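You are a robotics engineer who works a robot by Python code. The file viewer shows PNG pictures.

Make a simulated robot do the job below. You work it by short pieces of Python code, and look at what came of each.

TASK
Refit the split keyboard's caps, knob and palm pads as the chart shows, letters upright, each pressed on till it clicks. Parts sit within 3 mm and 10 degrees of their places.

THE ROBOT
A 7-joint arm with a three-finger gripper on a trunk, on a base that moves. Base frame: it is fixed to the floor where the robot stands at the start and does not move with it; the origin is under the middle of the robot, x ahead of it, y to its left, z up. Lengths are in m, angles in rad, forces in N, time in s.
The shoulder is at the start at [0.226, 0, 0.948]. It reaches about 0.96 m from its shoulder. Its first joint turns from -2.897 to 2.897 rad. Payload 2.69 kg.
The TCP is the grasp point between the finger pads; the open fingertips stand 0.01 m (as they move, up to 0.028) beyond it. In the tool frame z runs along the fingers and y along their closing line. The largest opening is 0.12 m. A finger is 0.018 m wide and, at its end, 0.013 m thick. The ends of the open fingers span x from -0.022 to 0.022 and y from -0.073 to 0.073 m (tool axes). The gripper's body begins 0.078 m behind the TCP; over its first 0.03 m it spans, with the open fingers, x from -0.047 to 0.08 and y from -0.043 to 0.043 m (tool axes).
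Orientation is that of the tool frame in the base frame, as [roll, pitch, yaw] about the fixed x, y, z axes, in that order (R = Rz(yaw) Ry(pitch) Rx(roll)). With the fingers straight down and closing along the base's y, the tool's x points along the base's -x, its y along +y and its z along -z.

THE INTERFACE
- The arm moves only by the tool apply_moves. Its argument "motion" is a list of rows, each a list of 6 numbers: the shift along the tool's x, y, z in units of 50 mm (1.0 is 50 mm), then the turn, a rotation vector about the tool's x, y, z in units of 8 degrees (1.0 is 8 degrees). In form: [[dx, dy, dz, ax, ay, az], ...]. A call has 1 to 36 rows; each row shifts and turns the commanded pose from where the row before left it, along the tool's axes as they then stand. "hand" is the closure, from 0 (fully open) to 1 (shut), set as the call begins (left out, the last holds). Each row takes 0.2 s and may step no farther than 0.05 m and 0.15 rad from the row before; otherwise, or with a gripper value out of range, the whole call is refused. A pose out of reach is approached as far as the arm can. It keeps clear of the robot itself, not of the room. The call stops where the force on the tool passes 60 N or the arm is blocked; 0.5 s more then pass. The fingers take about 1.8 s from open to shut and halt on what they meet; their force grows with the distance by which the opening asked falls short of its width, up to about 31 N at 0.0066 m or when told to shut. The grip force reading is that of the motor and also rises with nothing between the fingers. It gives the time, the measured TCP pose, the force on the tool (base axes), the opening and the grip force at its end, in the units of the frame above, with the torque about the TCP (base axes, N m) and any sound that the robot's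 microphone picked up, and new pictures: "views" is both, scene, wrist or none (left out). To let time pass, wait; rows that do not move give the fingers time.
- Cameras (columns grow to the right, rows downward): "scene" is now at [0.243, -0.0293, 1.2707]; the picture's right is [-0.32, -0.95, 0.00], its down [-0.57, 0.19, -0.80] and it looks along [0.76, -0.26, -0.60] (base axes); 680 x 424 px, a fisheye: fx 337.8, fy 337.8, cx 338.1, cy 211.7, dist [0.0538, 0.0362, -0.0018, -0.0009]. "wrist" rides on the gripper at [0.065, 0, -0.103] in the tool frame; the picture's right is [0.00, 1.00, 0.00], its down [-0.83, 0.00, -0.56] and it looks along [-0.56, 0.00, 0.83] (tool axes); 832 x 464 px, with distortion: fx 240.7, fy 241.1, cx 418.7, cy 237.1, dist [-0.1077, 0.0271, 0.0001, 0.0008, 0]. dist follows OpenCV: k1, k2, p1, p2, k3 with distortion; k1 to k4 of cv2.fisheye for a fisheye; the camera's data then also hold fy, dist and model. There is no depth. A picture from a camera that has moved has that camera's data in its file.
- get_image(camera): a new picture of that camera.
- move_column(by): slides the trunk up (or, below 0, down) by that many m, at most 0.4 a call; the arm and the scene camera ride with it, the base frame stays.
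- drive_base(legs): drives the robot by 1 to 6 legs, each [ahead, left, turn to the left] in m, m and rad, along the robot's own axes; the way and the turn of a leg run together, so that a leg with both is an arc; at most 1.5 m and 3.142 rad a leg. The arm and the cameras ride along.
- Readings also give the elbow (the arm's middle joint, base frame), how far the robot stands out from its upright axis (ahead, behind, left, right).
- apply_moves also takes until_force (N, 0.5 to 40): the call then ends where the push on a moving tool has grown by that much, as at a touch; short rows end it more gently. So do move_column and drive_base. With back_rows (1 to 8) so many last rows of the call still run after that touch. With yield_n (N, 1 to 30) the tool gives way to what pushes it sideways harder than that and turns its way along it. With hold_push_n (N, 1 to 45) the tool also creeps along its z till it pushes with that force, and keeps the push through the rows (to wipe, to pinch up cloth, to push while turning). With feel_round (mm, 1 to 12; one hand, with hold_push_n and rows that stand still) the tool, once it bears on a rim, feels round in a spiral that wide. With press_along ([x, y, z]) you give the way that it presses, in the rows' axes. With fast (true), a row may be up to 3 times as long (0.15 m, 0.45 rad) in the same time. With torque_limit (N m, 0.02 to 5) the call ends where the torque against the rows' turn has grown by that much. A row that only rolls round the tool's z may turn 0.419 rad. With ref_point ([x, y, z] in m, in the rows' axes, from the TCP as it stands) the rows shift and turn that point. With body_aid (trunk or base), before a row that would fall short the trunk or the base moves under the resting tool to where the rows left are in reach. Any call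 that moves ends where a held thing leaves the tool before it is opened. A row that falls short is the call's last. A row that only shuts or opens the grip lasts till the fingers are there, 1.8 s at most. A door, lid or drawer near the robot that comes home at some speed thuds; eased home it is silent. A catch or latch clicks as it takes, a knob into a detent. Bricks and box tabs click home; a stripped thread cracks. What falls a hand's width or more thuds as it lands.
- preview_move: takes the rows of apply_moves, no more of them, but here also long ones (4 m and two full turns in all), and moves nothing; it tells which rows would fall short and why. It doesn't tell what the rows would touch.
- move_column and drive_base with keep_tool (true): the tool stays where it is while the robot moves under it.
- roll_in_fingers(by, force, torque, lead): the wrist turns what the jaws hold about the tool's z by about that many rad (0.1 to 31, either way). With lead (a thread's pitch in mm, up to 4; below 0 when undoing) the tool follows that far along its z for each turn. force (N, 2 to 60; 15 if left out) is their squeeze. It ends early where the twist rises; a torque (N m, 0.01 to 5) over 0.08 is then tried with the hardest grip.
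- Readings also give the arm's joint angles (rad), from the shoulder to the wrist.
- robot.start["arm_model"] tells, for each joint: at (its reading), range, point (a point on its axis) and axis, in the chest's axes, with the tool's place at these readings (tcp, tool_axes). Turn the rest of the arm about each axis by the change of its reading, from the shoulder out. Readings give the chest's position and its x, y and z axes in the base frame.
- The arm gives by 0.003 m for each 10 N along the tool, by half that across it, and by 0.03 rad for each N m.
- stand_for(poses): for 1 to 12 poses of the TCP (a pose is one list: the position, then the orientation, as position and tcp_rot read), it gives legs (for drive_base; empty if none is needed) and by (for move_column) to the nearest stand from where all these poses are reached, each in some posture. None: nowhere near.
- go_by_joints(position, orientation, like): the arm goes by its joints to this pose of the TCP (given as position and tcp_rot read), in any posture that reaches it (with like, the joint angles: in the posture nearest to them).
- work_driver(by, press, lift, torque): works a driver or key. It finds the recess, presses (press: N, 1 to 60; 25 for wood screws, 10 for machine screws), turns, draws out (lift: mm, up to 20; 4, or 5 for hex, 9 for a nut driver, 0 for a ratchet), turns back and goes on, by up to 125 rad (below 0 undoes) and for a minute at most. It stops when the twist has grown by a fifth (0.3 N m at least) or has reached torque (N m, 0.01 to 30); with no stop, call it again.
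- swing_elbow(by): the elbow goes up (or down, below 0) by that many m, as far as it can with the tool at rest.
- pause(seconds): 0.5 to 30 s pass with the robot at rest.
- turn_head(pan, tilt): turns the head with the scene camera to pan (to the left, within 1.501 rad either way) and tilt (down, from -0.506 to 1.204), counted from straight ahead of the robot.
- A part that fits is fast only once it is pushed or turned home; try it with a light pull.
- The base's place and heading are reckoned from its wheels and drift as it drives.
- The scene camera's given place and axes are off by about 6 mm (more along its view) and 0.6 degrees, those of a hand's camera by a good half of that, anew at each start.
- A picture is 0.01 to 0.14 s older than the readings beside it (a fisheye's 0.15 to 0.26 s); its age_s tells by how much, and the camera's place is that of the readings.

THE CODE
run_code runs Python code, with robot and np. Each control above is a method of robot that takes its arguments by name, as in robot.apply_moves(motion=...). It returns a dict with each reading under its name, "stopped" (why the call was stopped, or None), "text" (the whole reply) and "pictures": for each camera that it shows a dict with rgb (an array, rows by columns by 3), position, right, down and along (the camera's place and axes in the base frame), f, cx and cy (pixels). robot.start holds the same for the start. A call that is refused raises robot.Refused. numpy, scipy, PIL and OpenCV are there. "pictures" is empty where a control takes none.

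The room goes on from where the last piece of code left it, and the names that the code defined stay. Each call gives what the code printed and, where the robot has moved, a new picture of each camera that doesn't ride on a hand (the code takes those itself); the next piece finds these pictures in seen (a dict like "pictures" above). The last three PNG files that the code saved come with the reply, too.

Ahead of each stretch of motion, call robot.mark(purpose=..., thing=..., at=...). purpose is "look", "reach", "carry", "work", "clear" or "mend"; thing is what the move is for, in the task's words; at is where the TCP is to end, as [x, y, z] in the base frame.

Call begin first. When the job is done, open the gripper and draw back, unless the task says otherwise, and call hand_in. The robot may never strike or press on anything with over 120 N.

Request:
begin()

```text
The code runs in /workdir/runs/start0.
time: 0.0
position: [0.5432, -0.1876, 1.0215]
tcp_rot: [3.141, -0.001, -3.141]
contact_force: [0.8, 0.1, 0.4]
ft_torque: [0.03, -0.02, 0.0]
grip_width: 0.1198
grip_force: 0.0
joint angles: [-0.546, 1.983, 0.988, 1.885, 0.958, 1.934, 1.562]
elbow: [0.5182, 0.1414, 1.1126]
trunk travel left (down, up): [-0.525, 0.088]
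robot x, y, heading: [0.0019, 0.0014, -0.001]
stands out: [0.607, 0.306, 0.306, 0.306]
chest position: [0.126, -0.0, 0.9487]
chest axes: [[1.0, 0.0, 0.0], [0.0, 1.0, 0.0], [0.0, 0.0, 1.0]]
head pan, tilt: [-0.325, 0.641]
at 0 s; pictures: scene
```

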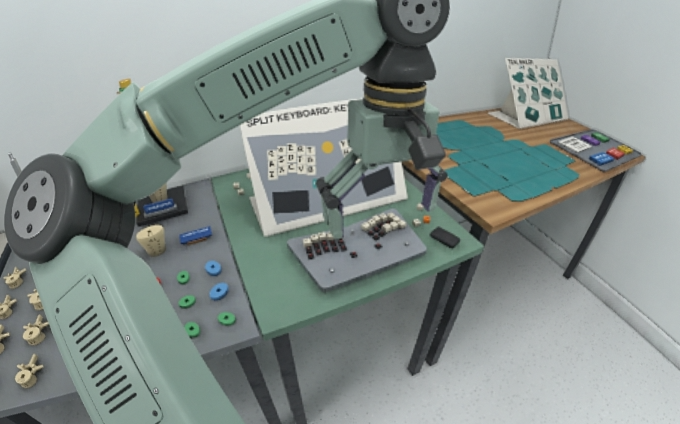

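```python
import cv2, os
from PIL import Image
print(robot.start.keys())
print(robot.start['text'] if 'text' in robot.start else '')
print(robot.start['arm_model'])
s=robot.get_image(camera='scene'); w=robot.get_image(camera='wrist')
print(s.keys()); 
for r,n in((s,'scene'),(w,'wrist')):
    p=r['pictures'][n]
    print({k:v for k,v in p.items() if k!='rgb'})
def save(p,name,sc=1,box=None):
    a=p['rgb'] if isinstance(p,dict) else p
    a=np.asarray(a)
    if box: a=a[box[1]:box[3],box[0]:box[2]]
    Image.fromarray(cv2.resize(a,None,fx=sc,fy=sc,interpolation=cv2.INTER_CUBIC)).save(name)
save(s['pictures']['scene'],'s.png',4,(200,80,500,330))
save(w['pictures']['wrist'],'w.png',2)
S0=s['pictures']['scene'];W0=w['pictures']['wrist']
```

```text
dict_keys(['stopped', 'text', 'time', 'position', 'tcp_rot', 'contact_force', 'ft_torque', 'grip_width', 'grip_force', 'joint angles', 'elbow', 'trunk travel left (down, up)', 'robot x, y, heading', 'stands out', 'chest position', 'chest axes', 'head pan, tilt', 'pictures', 'arm_model'])
time: 0.0
position: [0.5432, -0.1876, 1.0215]
tcp_rot: [3.141, -0.001, -3.141]
contact_force: [0.8, 0.1, 0.4]
ft_torque: [0.03, -0.02, 0.0]
grip_width: 0.1198
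grip_force: 0.0
joint angles: [-0.546, 1.983, 0.988, 1.885, 0.958, 1.934, 1.562]
elbow: [0.5182, 0.1414, 1.1126]
trunk travel left (down, up): [-0.525, 0.088]
robot x, y, heading: [0.0019, 0.0014, -0.001]
stands out: [0.607, 0.306, 0.306, 0.306]
chest position: [0.126, -0.0, 0.9487]
chest axes: [[1.0, 0.0, 0.0], [0.0, 1.0, 0.0], [0.0, 0.0, 1.0]]
head pan, tilt: [-0.325, 0.641]
{'at': [-0.54646, 1.98339, 0.98838, 1.88496, 0.95871, 1.93365, 1.56242], 'range': [[-2.86234, 2.86234], [-1.15192, 2.16421], [-2.56563, 2.56563], [0.03491, 2.56563], [-2.86234, 2.86234], [-2.00713, 2.00713], [-3.00197, 3.00197]], 'point': [[0.1, 0.0, 0.1], [0.1, 0.0, 0.0], [0.1845, 0.0514, 0.0433], [0.3904, 0.1422, 0.1621], [0.4184, 0.0414, 0.222], [0.4164, -0.1874, 0.309], [0.4164, -0.1874, 0.239]], 'axis': [[0.0, 0.0, -1.0], [0.5197, -0.8544, 0.0], [0.7827, 0.4761, 0.4009], [0.5719, -0.2959, -0.7651], [-0.0083, -0.9347, 0.3553], [1.0, -0.0089, 0.0], [0.0, -0.0005, -1.0]], 'slides': [False, False, False, False, False, False, False], 'tcp': [0.4164, -0.1875, 0.0736], 'tool_axes': [[-1.0, 0.0005, 0.0], [0.0005, 1.0, -0.0005], [0.0, -0.0005, -1.0]]}
dict_keys(['stopped', 'text', 'taken', 'pictures'])
{'position': array([ 0.243 , -0.0293,  1.2707]), 'right': array([-0.3188, -0.9478,  0.    ]), 'down': array([-0.567 ,  0.1907, -0.8014]), 'along': array([ 0.7596, -0.2555, -0.5982]), 'f': 337.8, 'cx': 338.1, 'cy': 211.7, 'fy': 337.8, 'dist': array([ 0.0538,  0.0362, -0.0018, -0.0009]), 'model': 'fisheye', 'age_s': 0.223}
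{'position': array([ 0.4783, -0.1878,  1.1242]), 'right': array([-0.0055,  1.    , -0.0019]), 'down': array([0.8325, 0.0057, 0.5541]), 'along': array([ 0.5541,  0.0015, -0.8325]), 'f': 240.7, 'cx': 418.7, 'cy': 237.1, 'fy': 241.1, 'dist': array([-1.077e-01,  2.710e-02,  1.000e-04,  8.000e-04,  0.000e+00]), 'model': 'radial', 'age_s': 0.044}
at 0 s; pictures: s.png, w.png
```

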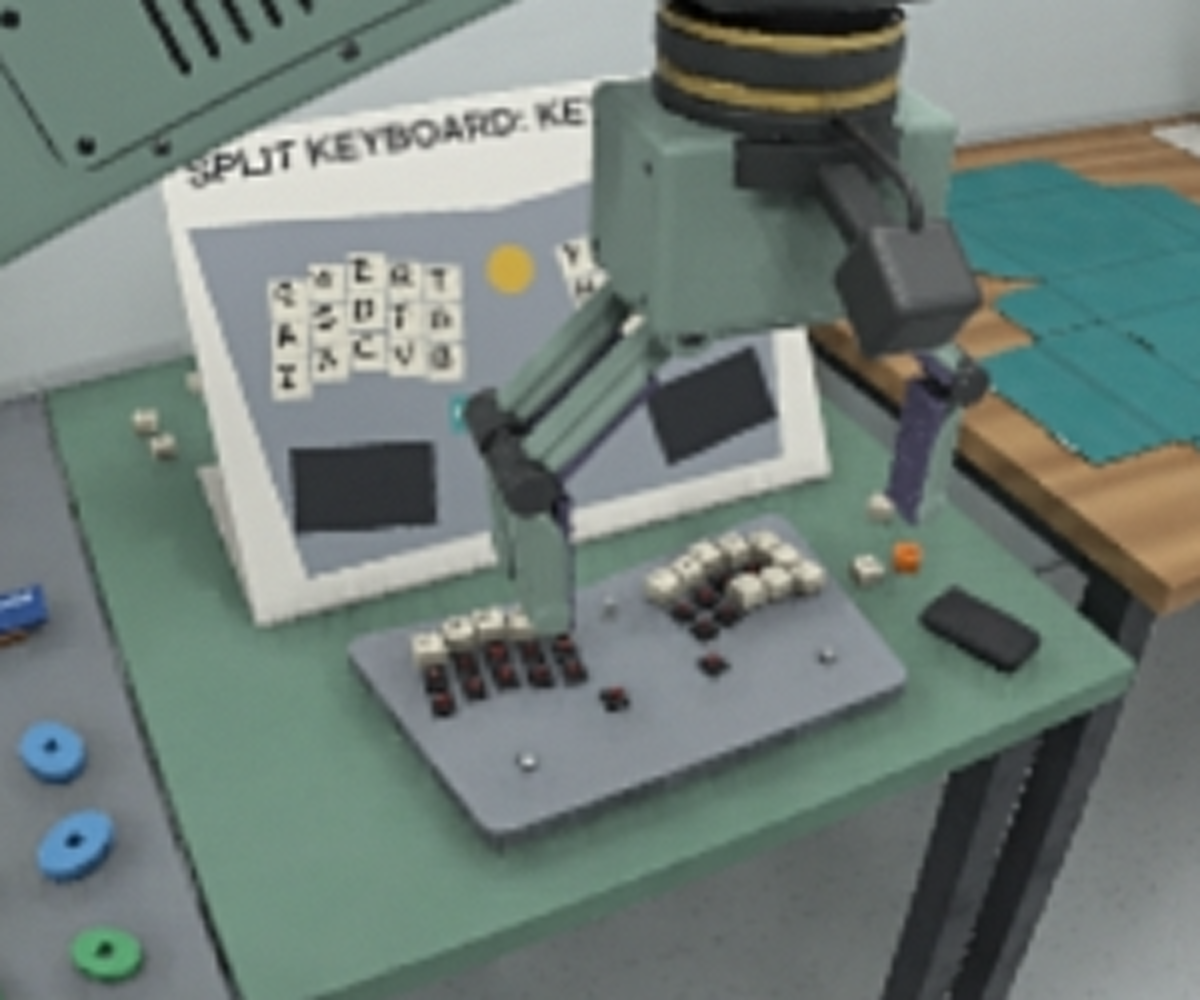

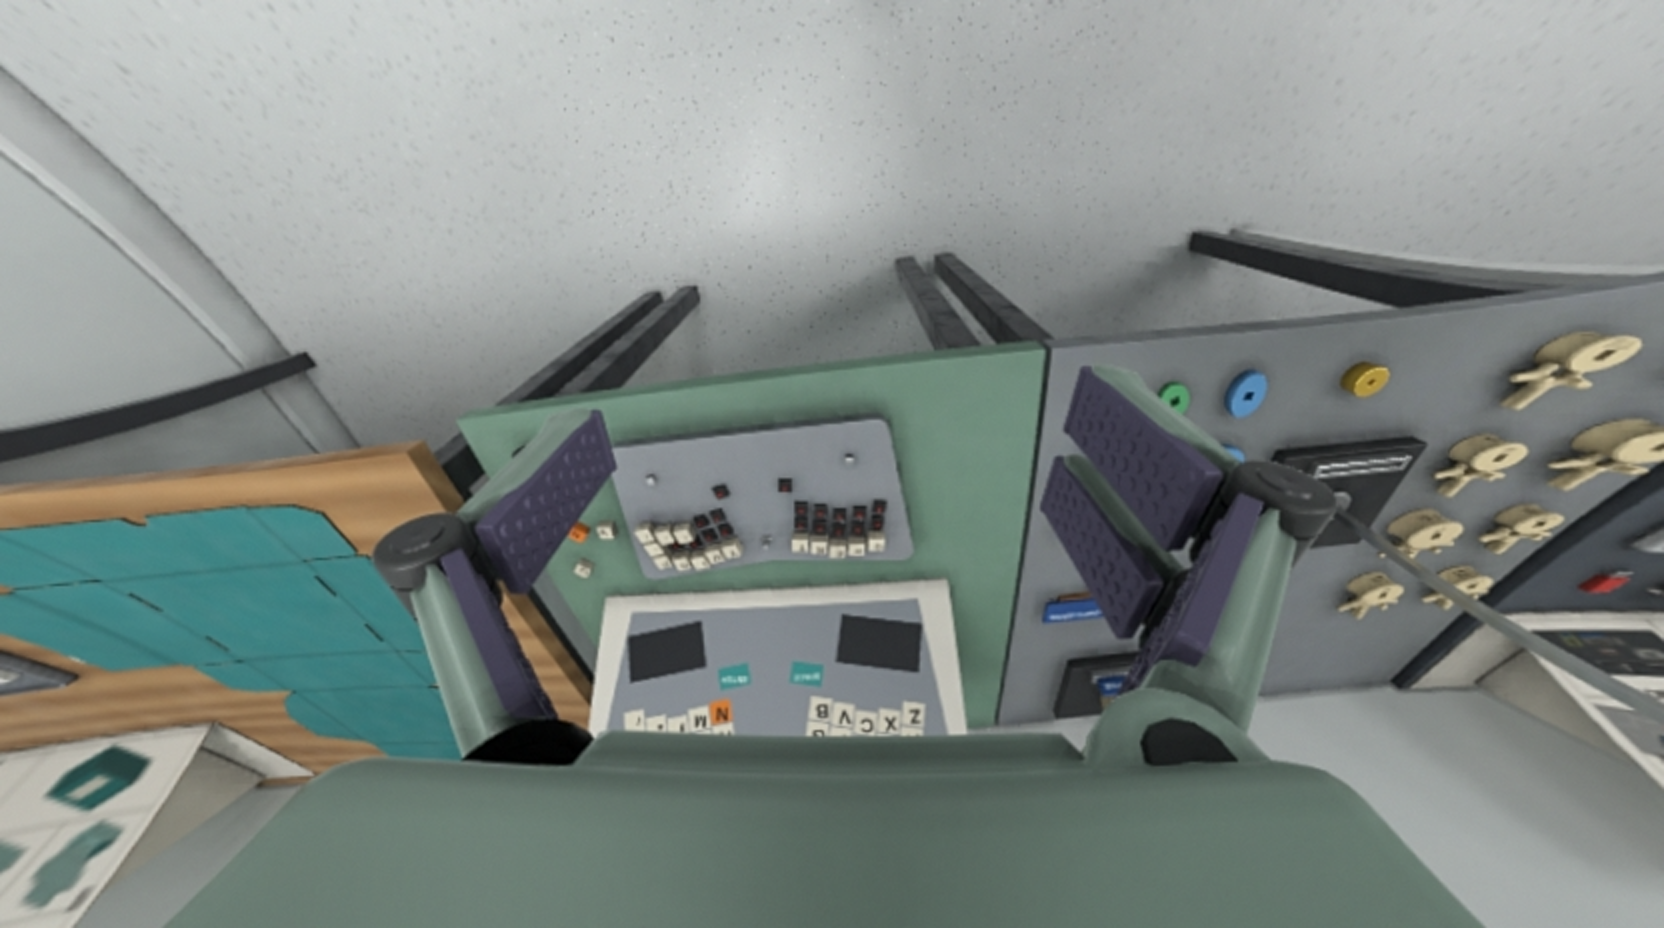

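```python
from scipy.spatial.transform import Rotation as Rot
def grab(cam,n=1):
    ps=[robot.get_image(camera=cam)['pictures'][cam] for i in range(n)]
    p=dict(ps[-1]); p['rgb']=np.mean([q['rgb'].astype(float) for q in ps],0).round().astype(np.uint8)
    return p
def Kmat(p): return np.array([[p['f'],0,p['cx']],[0,p.get('fy',p['f']),p['cy']],[0,0,1.]])
def Rcam(p):
    R=np.stack([p['right'],p['down'],p['along']],1); u,s,vt=np.linalg.svd(R); return u@vt
def ray(p,uv):
    uv=np.asarray(uv,float).reshape(-1,1,2)
    if p['model']=='fisheye': n=cv2.fisheye.undistortPoints(uv,Kmat(p),np.asarray(p['dist'],float))
    else: n=cv2.undistortPointsIter(uv,Kmat(p),np.asarray(p['dist'],float),None,None,(3,100,1e-10))
    n=n.reshape(-1,2); d=np.c_[n,np.ones(len(n))]@Rcam(p).T
    return d/np.linalg.norm(d,axis=1)[:,None]
def proj(p,P):
    P=np.asarray(P,float).reshape(-1,3); c=(P-p['position'])@Rcam(p)
    x=c[:,0]/c[:,2]; y=c[:,1]/c[:,2]; k=p['dist']
    if p['model']=='fisheye':
        r=np.hypot(c[:,0],c[:,1])+1e-12; th=np.arctan2(r,c[:,2]); td=th*(1+k[0]*th**2+k[1]*th**4+k[2]*th**6+k[3]*th**8)
        xd=c[:,0]/r*td; yd=c[:,1]/r*td
    else:
        r2=x*x+y*y; g=1+k[0]*r2+k[1]*r2**2+k[4]*r2**3
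        xd=x*g+2*k[2]*x*y+k[3]*(r2+2*x*x); yd=y*g+k[2]*(r2+2*y*y)+2*k[3]*x*y
    return np.c_[p['f']*xd+p['cx'],p['fy']*yd+p['cy']]
def onz(p,uv,z):
    d=ray(p,uv); t=(z-p['position'][2])/d[:,2]; return p['position']+d*t[:,None]
def tri(obs):
    A=np.zeros((3,3));b=np.zeros(3)
    for p,uv in obs:
        d=ray(p,uv)[0]; M=np.eye(3)-np.outer(d,d); A+=M; b+=M@p['position']
    X=np.linalg.solve(A,b); return X,[np.round(proj(p,X)[0]-uv,1) for p,uv in obs]
np.set_printoptions(precision=4,suppress=True,linewidth=150)
S0=grab('scene',8);W0=grab('wrist',8)
for nm,a,b in [('studL',(200+527/4-.4,80+761/4-.4),(849/2-.25,458/2-.25)),('studR',(200+827/4-.4,80+655/4-.4),(651/2-.25,479/2-.25)),('knob',(200+609/4-.4,80+603/4-.4),(767/2-.25,542/2-.25)),
   ('tabR',(200+1133/4-.4,80+662/4-.4),(459/2,418/2)),('chartBL',(200+257/4,80+625/4),(946/2,580/2)),('chartBR',(200+830/4,80+472/4),(606/2,598/2)),('orange',(200+906/4,80+555/4),(578/2,533/2))]:
    print(nm,tri([(S0,a),(W0,b)]))
save(S0,'s.png',6,(200,90,480,300))
save(W0['rgb'][::-1,::-1],'w.png',5,(290,80,620,300))
save(S0,'s2.png',2)
```

```text
studL (array([ 0.7133, -0.1751,  0.7477]), [array([1.2, 0.9]), array([1. , 1.3])])
studR (array([ 0.7306, -0.3609,  0.756 ]), [array([1.1, 0.1]), array([1.2, 0.5])])
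knob (array([ 0.8065, -0.2561,  0.7603]), [array([1.3, 1.1]), array([1.1, 1.6])])
tabR (array([ 0.6668, -0.5359,  0.7512]), [array([ 0.1, -0.1]), array([ 0.1, -0. ])])
chartBL (array([ 0.9   , -0.0558,  0.7206]), [array([0.3, 0.7]), array([0.2, 0.8])])
chartBR (array([ 0.9264, -0.4705,  0.7307]), [array([0.6, 0.1]), array([0.6, 0.3])])
orange (array([ 0.8053, -0.4597,  0.7484]), [array([ 0.8, -0.2]), array([1. , 0.1])])
at 0 s; pictures: s.png, w.png, s2.png
```

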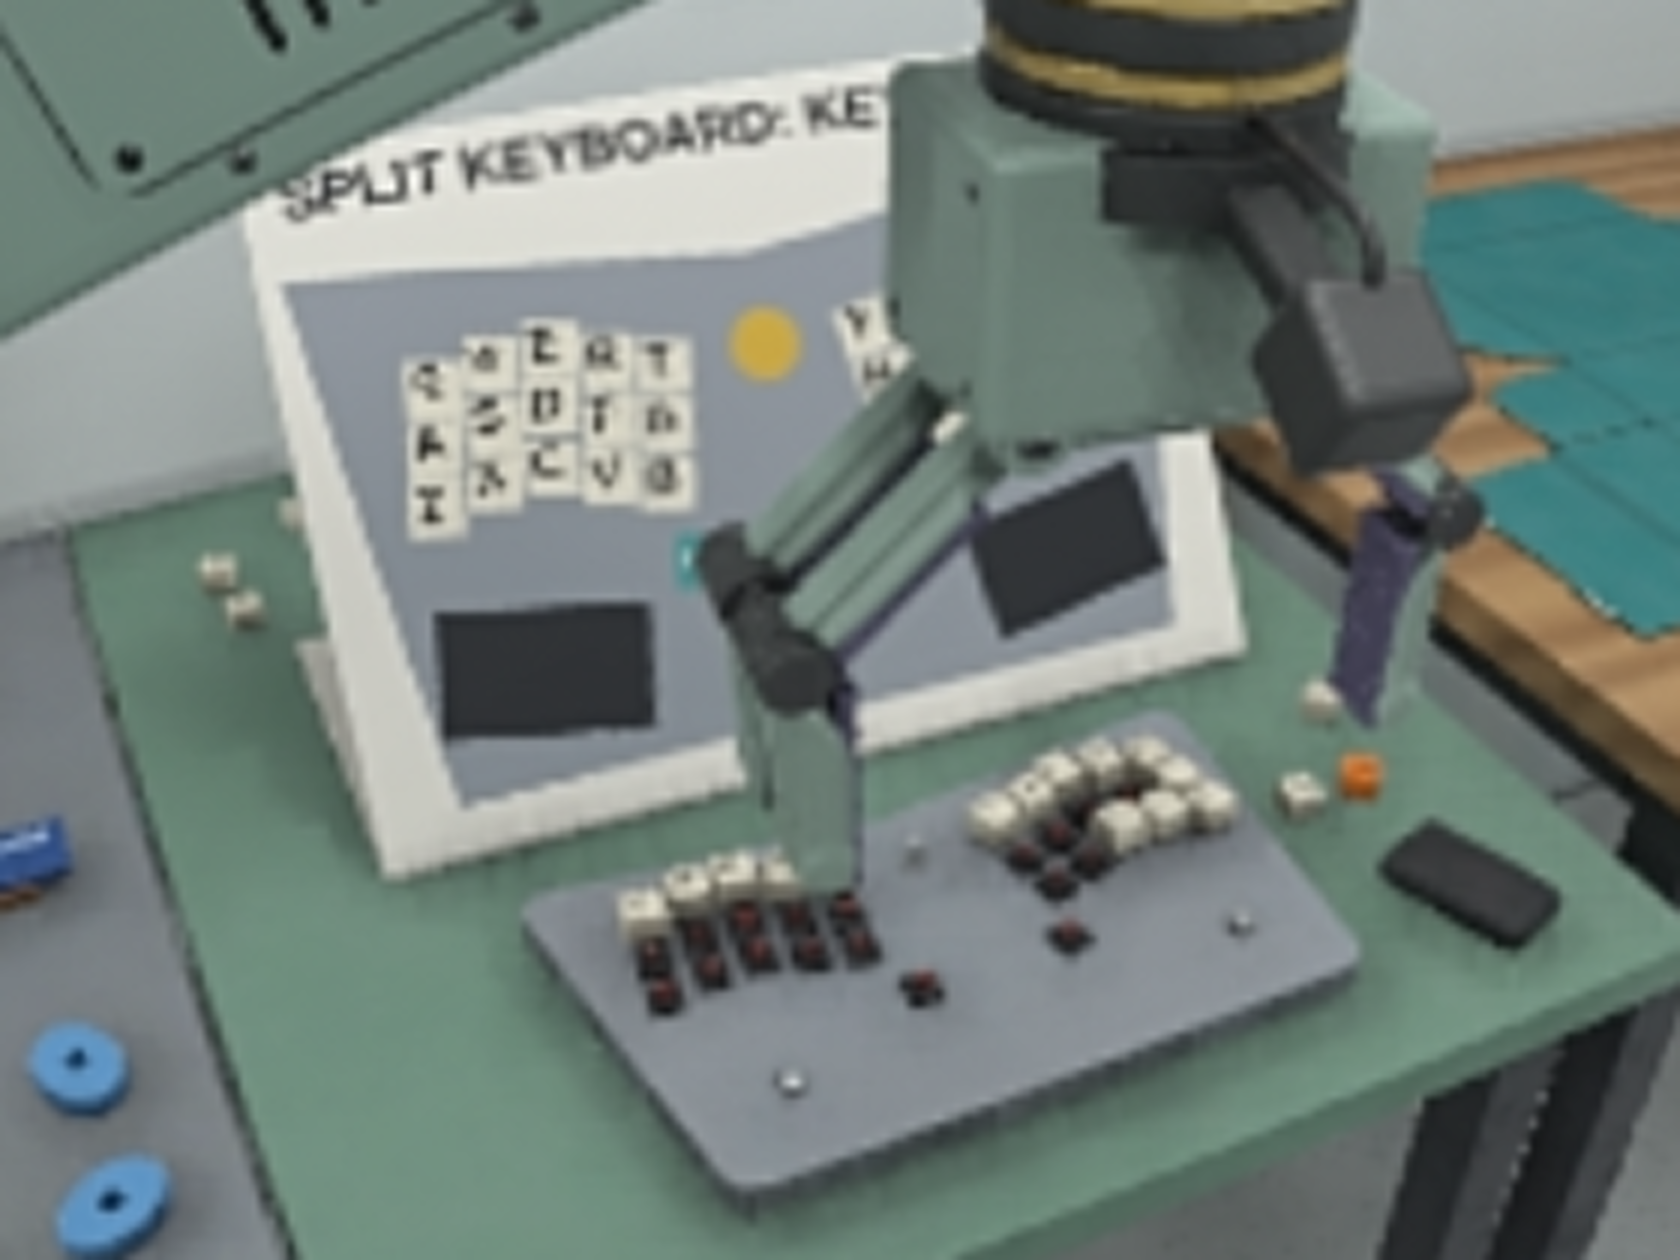

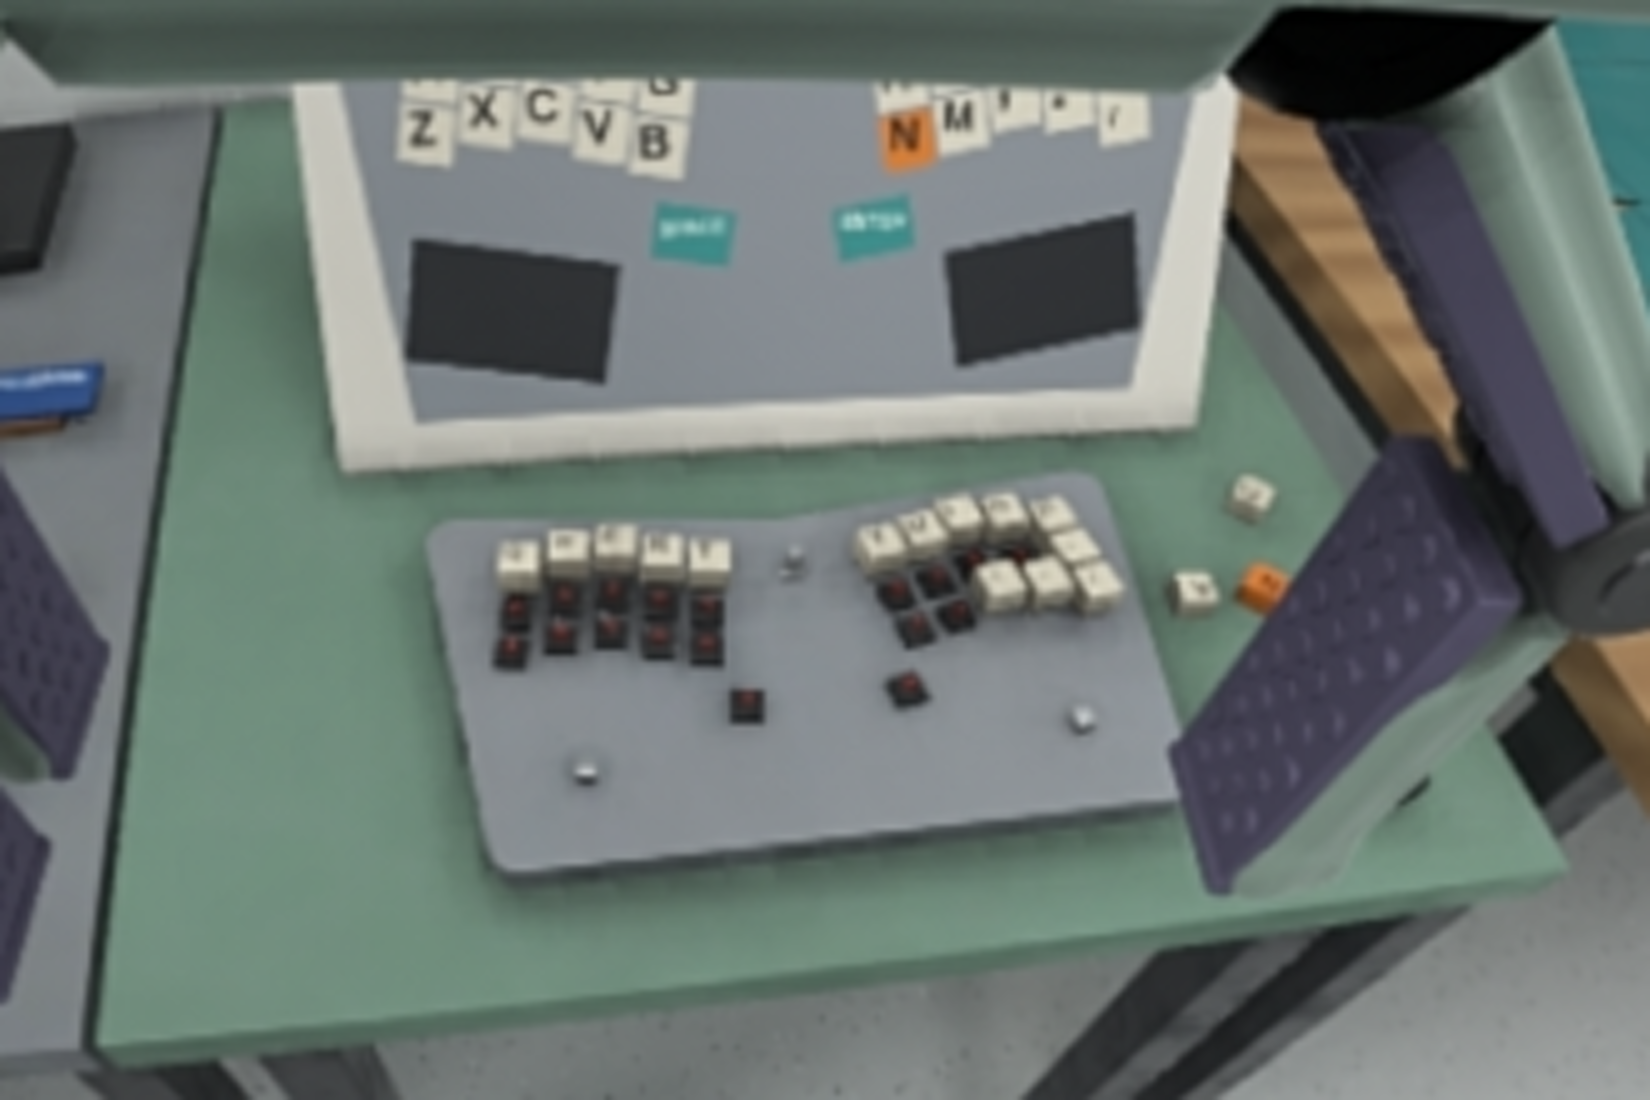

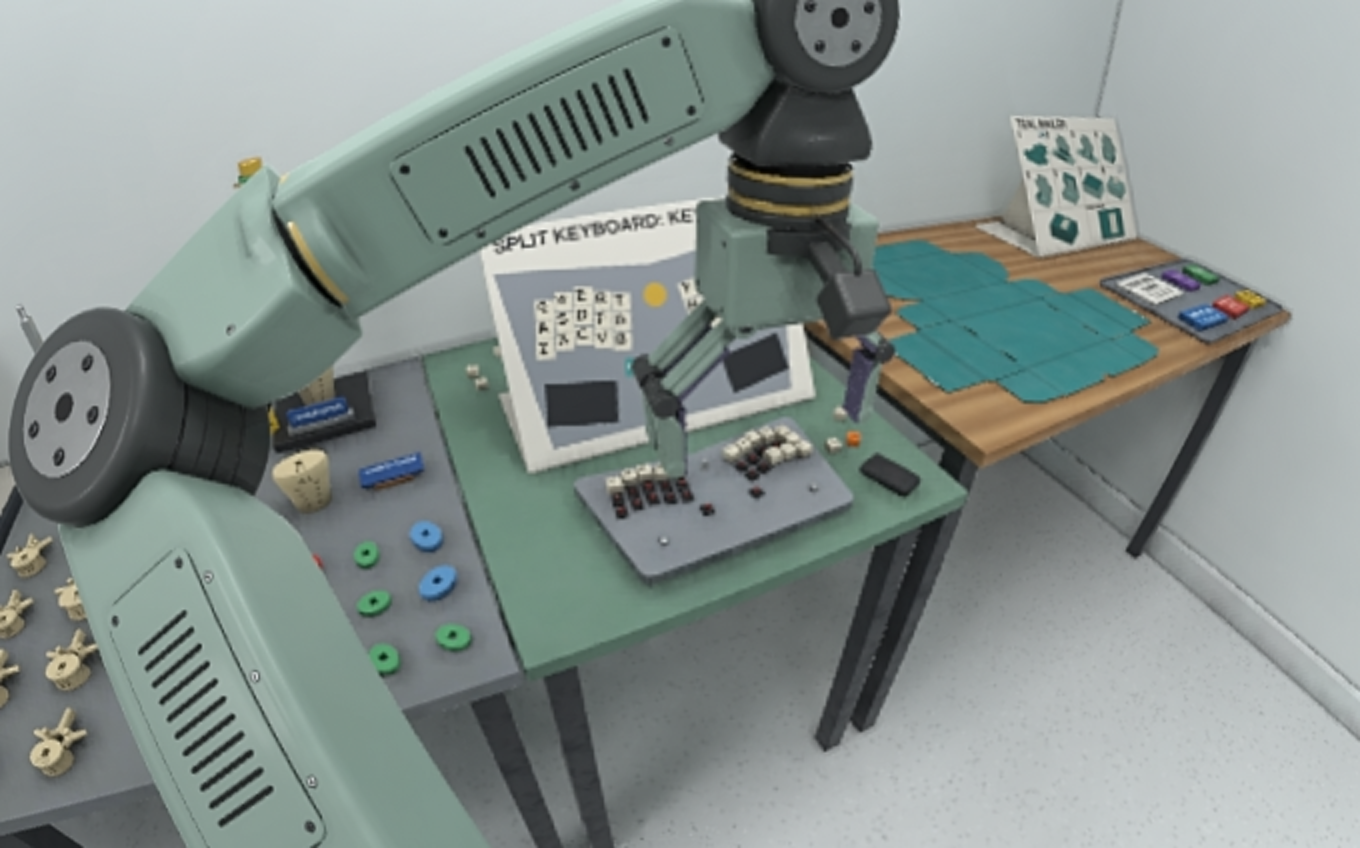

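```python
def sc6(u,v): return (200+(u+.5)/6-.5,90+(v+.5)/6-.5)
def w5(u,v): return (831-(290+(u+.5)/5-.5),463-(80+(v+.5)/5-.5))
pts={}
for nm,a,b in [('Z',(432,505),(424,130)),('X',(490,478),(483,108)),('C',(546,462),(541,107)),('V',(606,474),(597,127)),('B',(661,480),(653,143)),
 ('pLTL',(437,614),(413,239)),('pLTR',(650,603),(620,264)),('pLBL',(443,739),(405,360)),('pLBR',(656,725),(605,383)),
 ('pRTR',(1130,460),(1134,212)),('pRBR',(1166,565),(1140,328)),('pRBL',(1004,637),(957,366)),('cBL',(386,878),(342,472)),('cBR',(1247,650),(1196,426)),
 ('tabR',(1700,933),(1567,868)),('kbFL',(745,1190),(505,872)),('thumbL',(921,983),(747,700)),('thumbR',(1069,932),(908,684))]:
    X,e=tri([(S0,sc6(*a)),(W0,w5(*b))]); pts[nm]=X; print(nm,X,e)
X,e=tri([(S0,(263.5,335)),(W0,w5(95,1045))]);print('tabL',X,e)
P=np.array([pts[k] for k in pts if k[0] in 'ZXCVBpc'])
c=P.mean(0);n=np.linalg.svd(P-c)[2][2];print(c,n,np.degrees(np.arcsin(abs(n[2]))))
def onplane(p,uv,c,n):
    d=ray(p,uv)[0]; return p['position']+d*((c-p['position'])@n)/(d@n)
print('top',onplane(S0,sc6(238,180),c,n),onplane(S0,sc6(900,58),c,n))
for z in (0.73,0.74):
    print(z,onz(S0,[sc6(68,528),sc6(218,570),sc6(243,610),sc6(293,513),sc6(300,645),(263.5,335),sc6(1700,933),sc6(1470,885)],z))
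```

```text
Z [ 0.983  -0.1026  0.8451] [array([0.1, 1.1]), array([0. , 1.3])]
X [ 0.9881 -0.1287  0.8513] [array([0.1, 0.7]), array([-0. ,  0.9])]
C [ 0.9926 -0.1539  0.8506] [array([0.1, 1.1]), array([-0.1,  1.4])]
V [ 0.9873 -0.1785  0.8436] [array([0.1, 0.9]), array([-0.1,  1.1])]
B [ 0.9915 -0.2035  0.8337] [array([0.1, 0.9]), array([-0.1,  1.1])]
pLTL [ 0.9529 -0.0963  0.8105] [array([0.3, 1.1]), array([0.2, 1.4])]
pLTR [ 0.9583 -0.1885  0.7932] [array([0.3, 1. ]), array([0.1, 1.2])]
pLBL [ 0.9238 -0.0896  0.7672] [array([0.6, 1.3]), array([0.4, 1.6])]
pLBR [ 0.9249 -0.1812  0.7524] [array([0.6, 1.2]), array([0.4, 1.4])]
pRTR [ 1.036  -0.4549  0.7769] [array([0.2, 0.6]), array([-0. ,  0.8])]
pRBR [ 0.9558 -0.4386  0.7655] [array([0.9, 0.7]), array([0.8, 1.1])]
pRBL [ 0.9398 -0.349   0.7529] [array([0.8, 0.9]), array([0.6, 1.3])]
cBL [ 0.8981 -0.0556  0.7214] [array([0.7, 1.3]), array([0.5, 1.5])]
cBR [ 0.9071 -0.4594  0.7458] [array([1.1, 0.2]), array([1.2, 0.5])]
tabR [ 0.6692 -0.54    0.749 ] [array([ 0.5, -0.4]), array([ 0.9, -0.2])]
kbFL [ 0.6756 -0.1468  0.7414] [array([1.3, 0.9]), array([1.1, 1.4])]
thumbL [ 0.7469 -0.2366  0.7469] [array([1.1, 0.7]), array([1. , 1.1])]
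thumbR [ 0.7523 -0.299   0.75  ] [array([1.1, 0.5]), array([1.1, 0.9])]
tabL [ 0.6133 -0.0069  0.7244] [array([0.4, 0.4]), array([0.3, 0.5])]
[ 0.96   -0.22    0.7936] [ 0.7398  0.1025 -0.665 ] 41.681132369969475
top [ 1.0889 -0.0457  0.9639] [ 1.1345 -0.3641  0.9655]
0.73 [[ 1.2372  0.0727  0.73  ]
 [ 1.1632 -0.0054  0.73  ]
 [ 1.12   -0.0149  0.73  ]
 [ 1.2081 -0.0496  0.73  ]
 [ 1.0786 -0.0395  0.73  ]
 [ 0.6105 -0.0065  0.73  ]
 [ 0.684  -0.5564  0.73  ]
 [ 0.7444 -0.4785  0.73  ]]
0.74 [[ 1.2188  0.0708  0.74  ]
 [ 1.1462 -0.0059  0.74  ]
 [ 1.1038 -0.0152  0.74  ]
 [ 1.1903 -0.0492  0.74  ]
 [ 1.0632 -0.0393  0.74  ]
 [ 0.6037 -0.007   0.74  ]
 [ 0.6758 -0.5467  0.74  ]
 [ 0.7351 -0.4702  0.74  ]]
at 0 s; pictures: none, as the robot has not moved
```

```python
robot.mark(purpose='reach',thing='loose caps behind the chart',at=[0.543,-0.188,1.105])
r=robot.move_column(by=0.085)
print(r['text'])
S1=grab('scene',8);W1=grab('wrist',8)
save(S1,'s.png',6,(200,110,480,340))
save(W1['rgb'][::-1,::-1],'w.png',5,(290,80,620,340))
```

```text
time: 1.6
position: [0.542, -0.1876, 1.1061]
tcp_rot: [3.141, -0.001, -3.141]
contact_force: [-0.1, -0.8, 0.1]
ft_torque: [0.03, 0.01, 0.04]
grip_width: 0.1198
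grip_force: 0.0
joint angles: [-0.548, 1.984, 0.99, 1.885, 0.958, 1.932, 1.564]
elbow: [0.5169, 0.1407, 1.1949]
trunk travel left (down, up): [-0.61, 0.003]
robot x, y, heading: [0.0019, 0.0014, -0.001]
stands out: [0.607, 0.306, 0.306, 0.306]
chest position: [0.1259, 0.0001, 1.0324]
chest axes: [[1.0, 0.0, -0.0002], [0.0, 1.0, 0.0], [0.0002, 0.0, 1.0]]
head pan, tilt: [-0.325, 0.641]
at 2 s; pictures: scene, s.png, w.png
```

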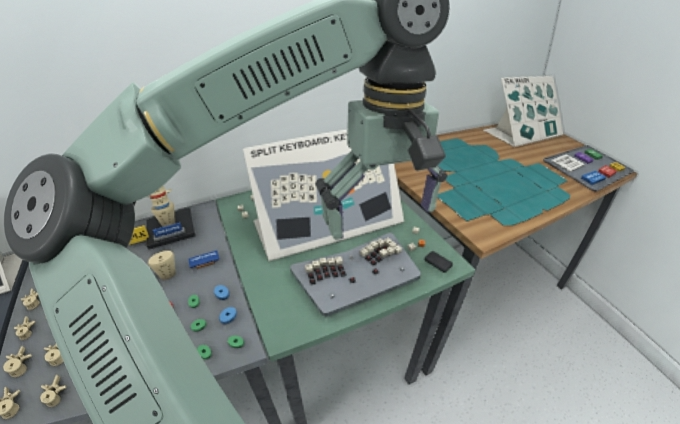

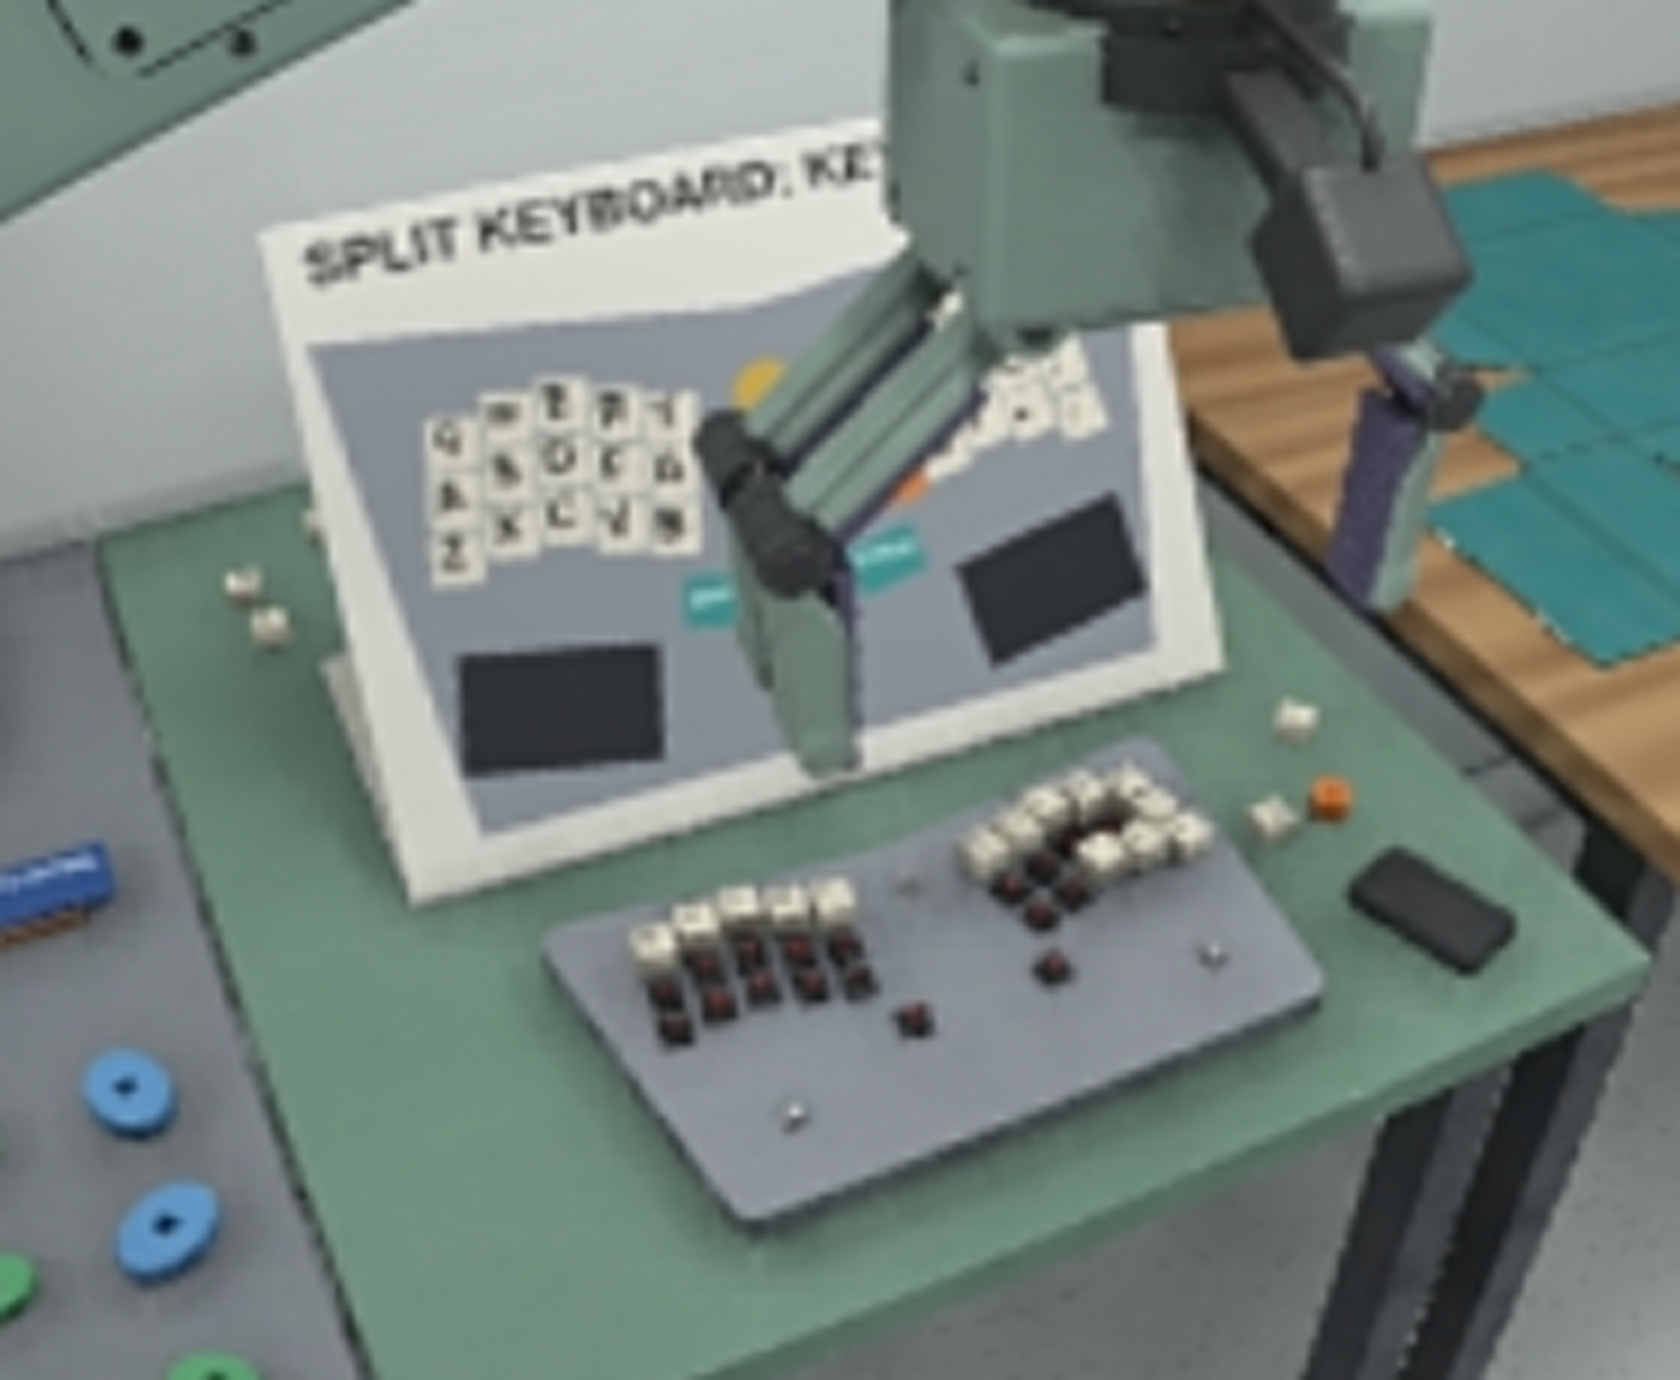

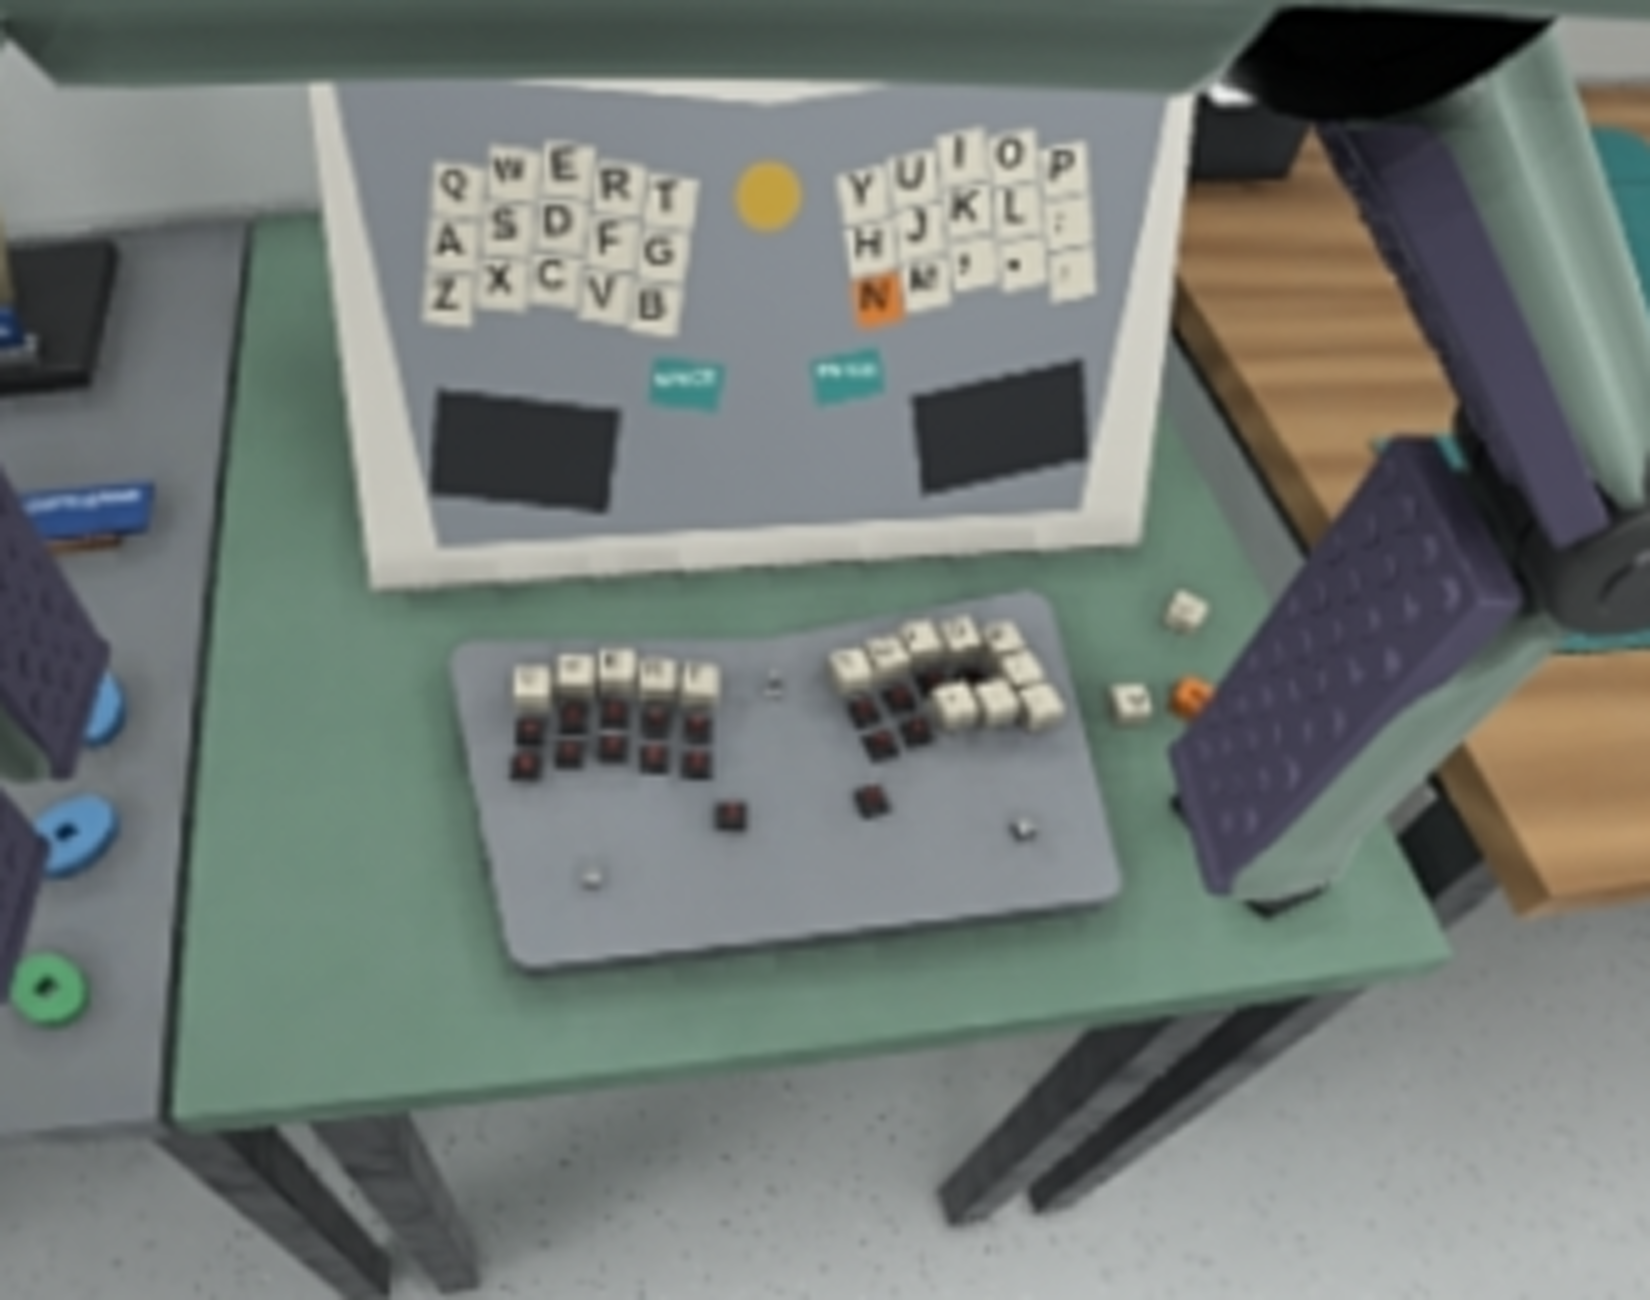

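```python
def sc6b(u,v): return (200+(u+.5)/6-.5,110+(v+.5)/6-.5)
D={'Z':((432,505),(424,130),(453,554),(447,294)),'B':((661,480),(653,143),(668,526),(651,304)),
'pLTL':((437,614),(413,239),(459,656),(438,389)),'pLBR':((656,725),(605,383),(664,757),(609,512)),'pRBR':((1166,565),(1140,328),(1148,593),(1088,459)),
'cBL':((386,878),(342,472),(413,904),(372,589)),'cBR':((1247,650),(1196,426),(1226,668),(1140,541)),
'Q':((428,382),None,(447,436),(454,183)),'T':((657,358),None,(663,412),(665,197)),'gTL':((283,286),None,(306,344),None),
'studL':((792,1081),(586,770),(793,1113),(592,877)),'studR':((1240,922),(1082,717),(1213,954),(1023,828)),'thL':((921,983),(747,700),(914,1016),(731,811)),
'tabBL':((68,528),(222,112),(98,540),(254,218)),'tabR':(None,(1567,868),(1650,958),(1446,948)),'tabL':(None,(97,1045),None,(175,1112)),
'cap1':((218,570),None,(243,583),None),'cap2':((243,610),None,(270,626),None),'cap3':((1320,700),(1251,497),(1296,719),(1186,610)),'cap4':((1302,792),(1195,592),(1273,818),(1131,703))}
for k,v in D.items():
    o=[(p,f(*a)) for p,f,a in zip((S0,W0,S1,W1),(sc6,w5,sc6b,w5),v) if a]
    X,e=tri(o); pts[k]=X
    print(k,X, 'S',tri([(S0,sc6(*v[0])),(S1,sc6b(*v[2]))])[0] if v[0] and v[2] else '', 'W',tri([(W0,w5(*v[1])),(W1,w5(*v[3]))])[0] if v[1] and v[3] else '')
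P=np.array([pts[k] for k in ['Z','B','pLTL','pLBR','pRBR','cBL','cBR','Q','T']])
c=P.mean(0);n=np.linalg.svd(P-c)[2][2];print(c,n,np.degrees(np.arcsin(abs(n[2]))))
print('top',onplane(S1,sc6b(258,231),c,n),onplane(S1,sc6b(880,117),c,n))
```

```text
Z [ 0.986  -0.1031  0.843 ] S [ 0.9695 -0.1011  0.856 ] W [ 0.9815 -0.104   0.8431]
B [ 0.9947 -0.2044  0.8309] S [ 0.9701 -0.1979  0.8489] W [ 0.9864 -0.2048  0.8339]
pLTL [ 0.9567 -0.097   0.8077] S [ 0.9497 -0.0956  0.816 ] W [ 0.9523 -0.098   0.8076]
pLBR [ 0.9307 -0.1824  0.7474] S [ 0.9172 -0.1776  0.7625] W [ 0.9262 -0.1838  0.7472]
pRBR [ 0.9585 -0.4407  0.7628] S [ 0.9402 -0.4262  0.7794] W [ 0.9605 -0.4458  0.7584]
cBL [ 0.9006 -0.0559  0.719 ] S [ 0.8917 -0.0542  0.7312] W [ 0.8977 -0.0573  0.7174]
cBR [ 0.9361 -0.4786  0.7219] S [ 0.9333 -0.4723  0.7266] W [ 0.9479 -0.4907  0.7077]
Q [ 1.0116 -0.11    0.8886] S [ 1.0013 -0.1084  0.8959] W 
T [ 1.0174 -0.2108  0.8784] S [ 0.9868 -0.2025  0.8975] W 
gTL [ 1.0363 -0.0559  0.9338] S [ 1.0363 -0.0559  0.9338] W 
studL [ 0.7165 -0.1763  0.7444] S [ 0.7162 -0.1735  0.7484] W [ 0.7118 -0.1785  0.748 ]
studR [ 0.7388 -0.3669  0.7471] S [ 0.7368 -0.3616  0.7512] W [ 0.7421 -0.3732  0.7389]
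thL [ 0.7501 -0.2381  0.743 ] S [ 0.747  -0.2338  0.7498] W [ 0.752  -0.2411  0.7356]
tabBL [1.2547 0.0753 0.7137] S [1.2108 0.0704 0.7443] W [1.301  0.0919 0.6815]
tabR [ 0.6805 -0.5579  0.7327] S  W [ 0.6963 -0.5892  0.6986]
tabL [ 0.6113 -0.0125  0.7317] S  W [ 0.6113 -0.0125  0.7317]
cap1 [ 1.1646 -0.0049  0.7292] S [ 1.1646 -0.0049  0.7292] W 
cap2 [ 1.1157 -0.015   0.7326] S [ 1.1157 -0.015   0.7326] W 
cap3 [ 0.8768 -0.4847  0.7323] S [ 0.8889 -0.4887  0.7235] W [ 0.8955 -0.5035  0.7093]
cap4 [ 0.8117 -0.4363  0.739 ] S [ 0.812  -0.4322  0.7408] W [ 0.8302 -0.4546  0.7126]
[ 0.9658 -0.2092  0.8   ] [ 0.8345  0.069  -0.5466] 33.13509076209056
top [ 1.0677 -0.0428  0.9765] [ 1.0919 -0.3394  0.976 ]
at 2 s; pictures: none, as the robot has not moved
```

```python
a=cv2.resize(W1['rgb'],None,fx=2,fy=2,interpolation=cv2.INTER_CUBIC)
for z,col in((0.0,(255,0,0)),(0.2,(0,255,0))):
    th=np.linspace(-1.2,1.2,40); uv=proj(W1,np.c_[.306*np.cos(th),.306*np.sin(th),0*th+z])
    for u,v in uv: cv2.circle(a,(int(u*2),int(v*2)),2,col,-1)
Image.fromarray(a).save('w.png')
print(onz(W1,[w5(460,1288),w5(960,1220),w5(1045,1208),w5(372,1295)],0))
print(onz(W0,[(905/2,259/2),(690/2,288/2),(655/2,294/2),(944/2,257/2)],0))
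```

```text
[[ 0.6566 -0.0463  0.    ]
 [ 0.7182 -0.5273  0.    ]
 [ 0.7279 -0.6136  0.    ]
 [ 0.6487  0.0363  0.    ]]
[[ 0.6573 -0.0403  0.    ]
 [ 0.7195 -0.525   0.    ]
 [ 0.7313 -0.6092  0.    ]
 [ 0.6513  0.0455  0.    ]]
at 2 s; pictures: w.png
```

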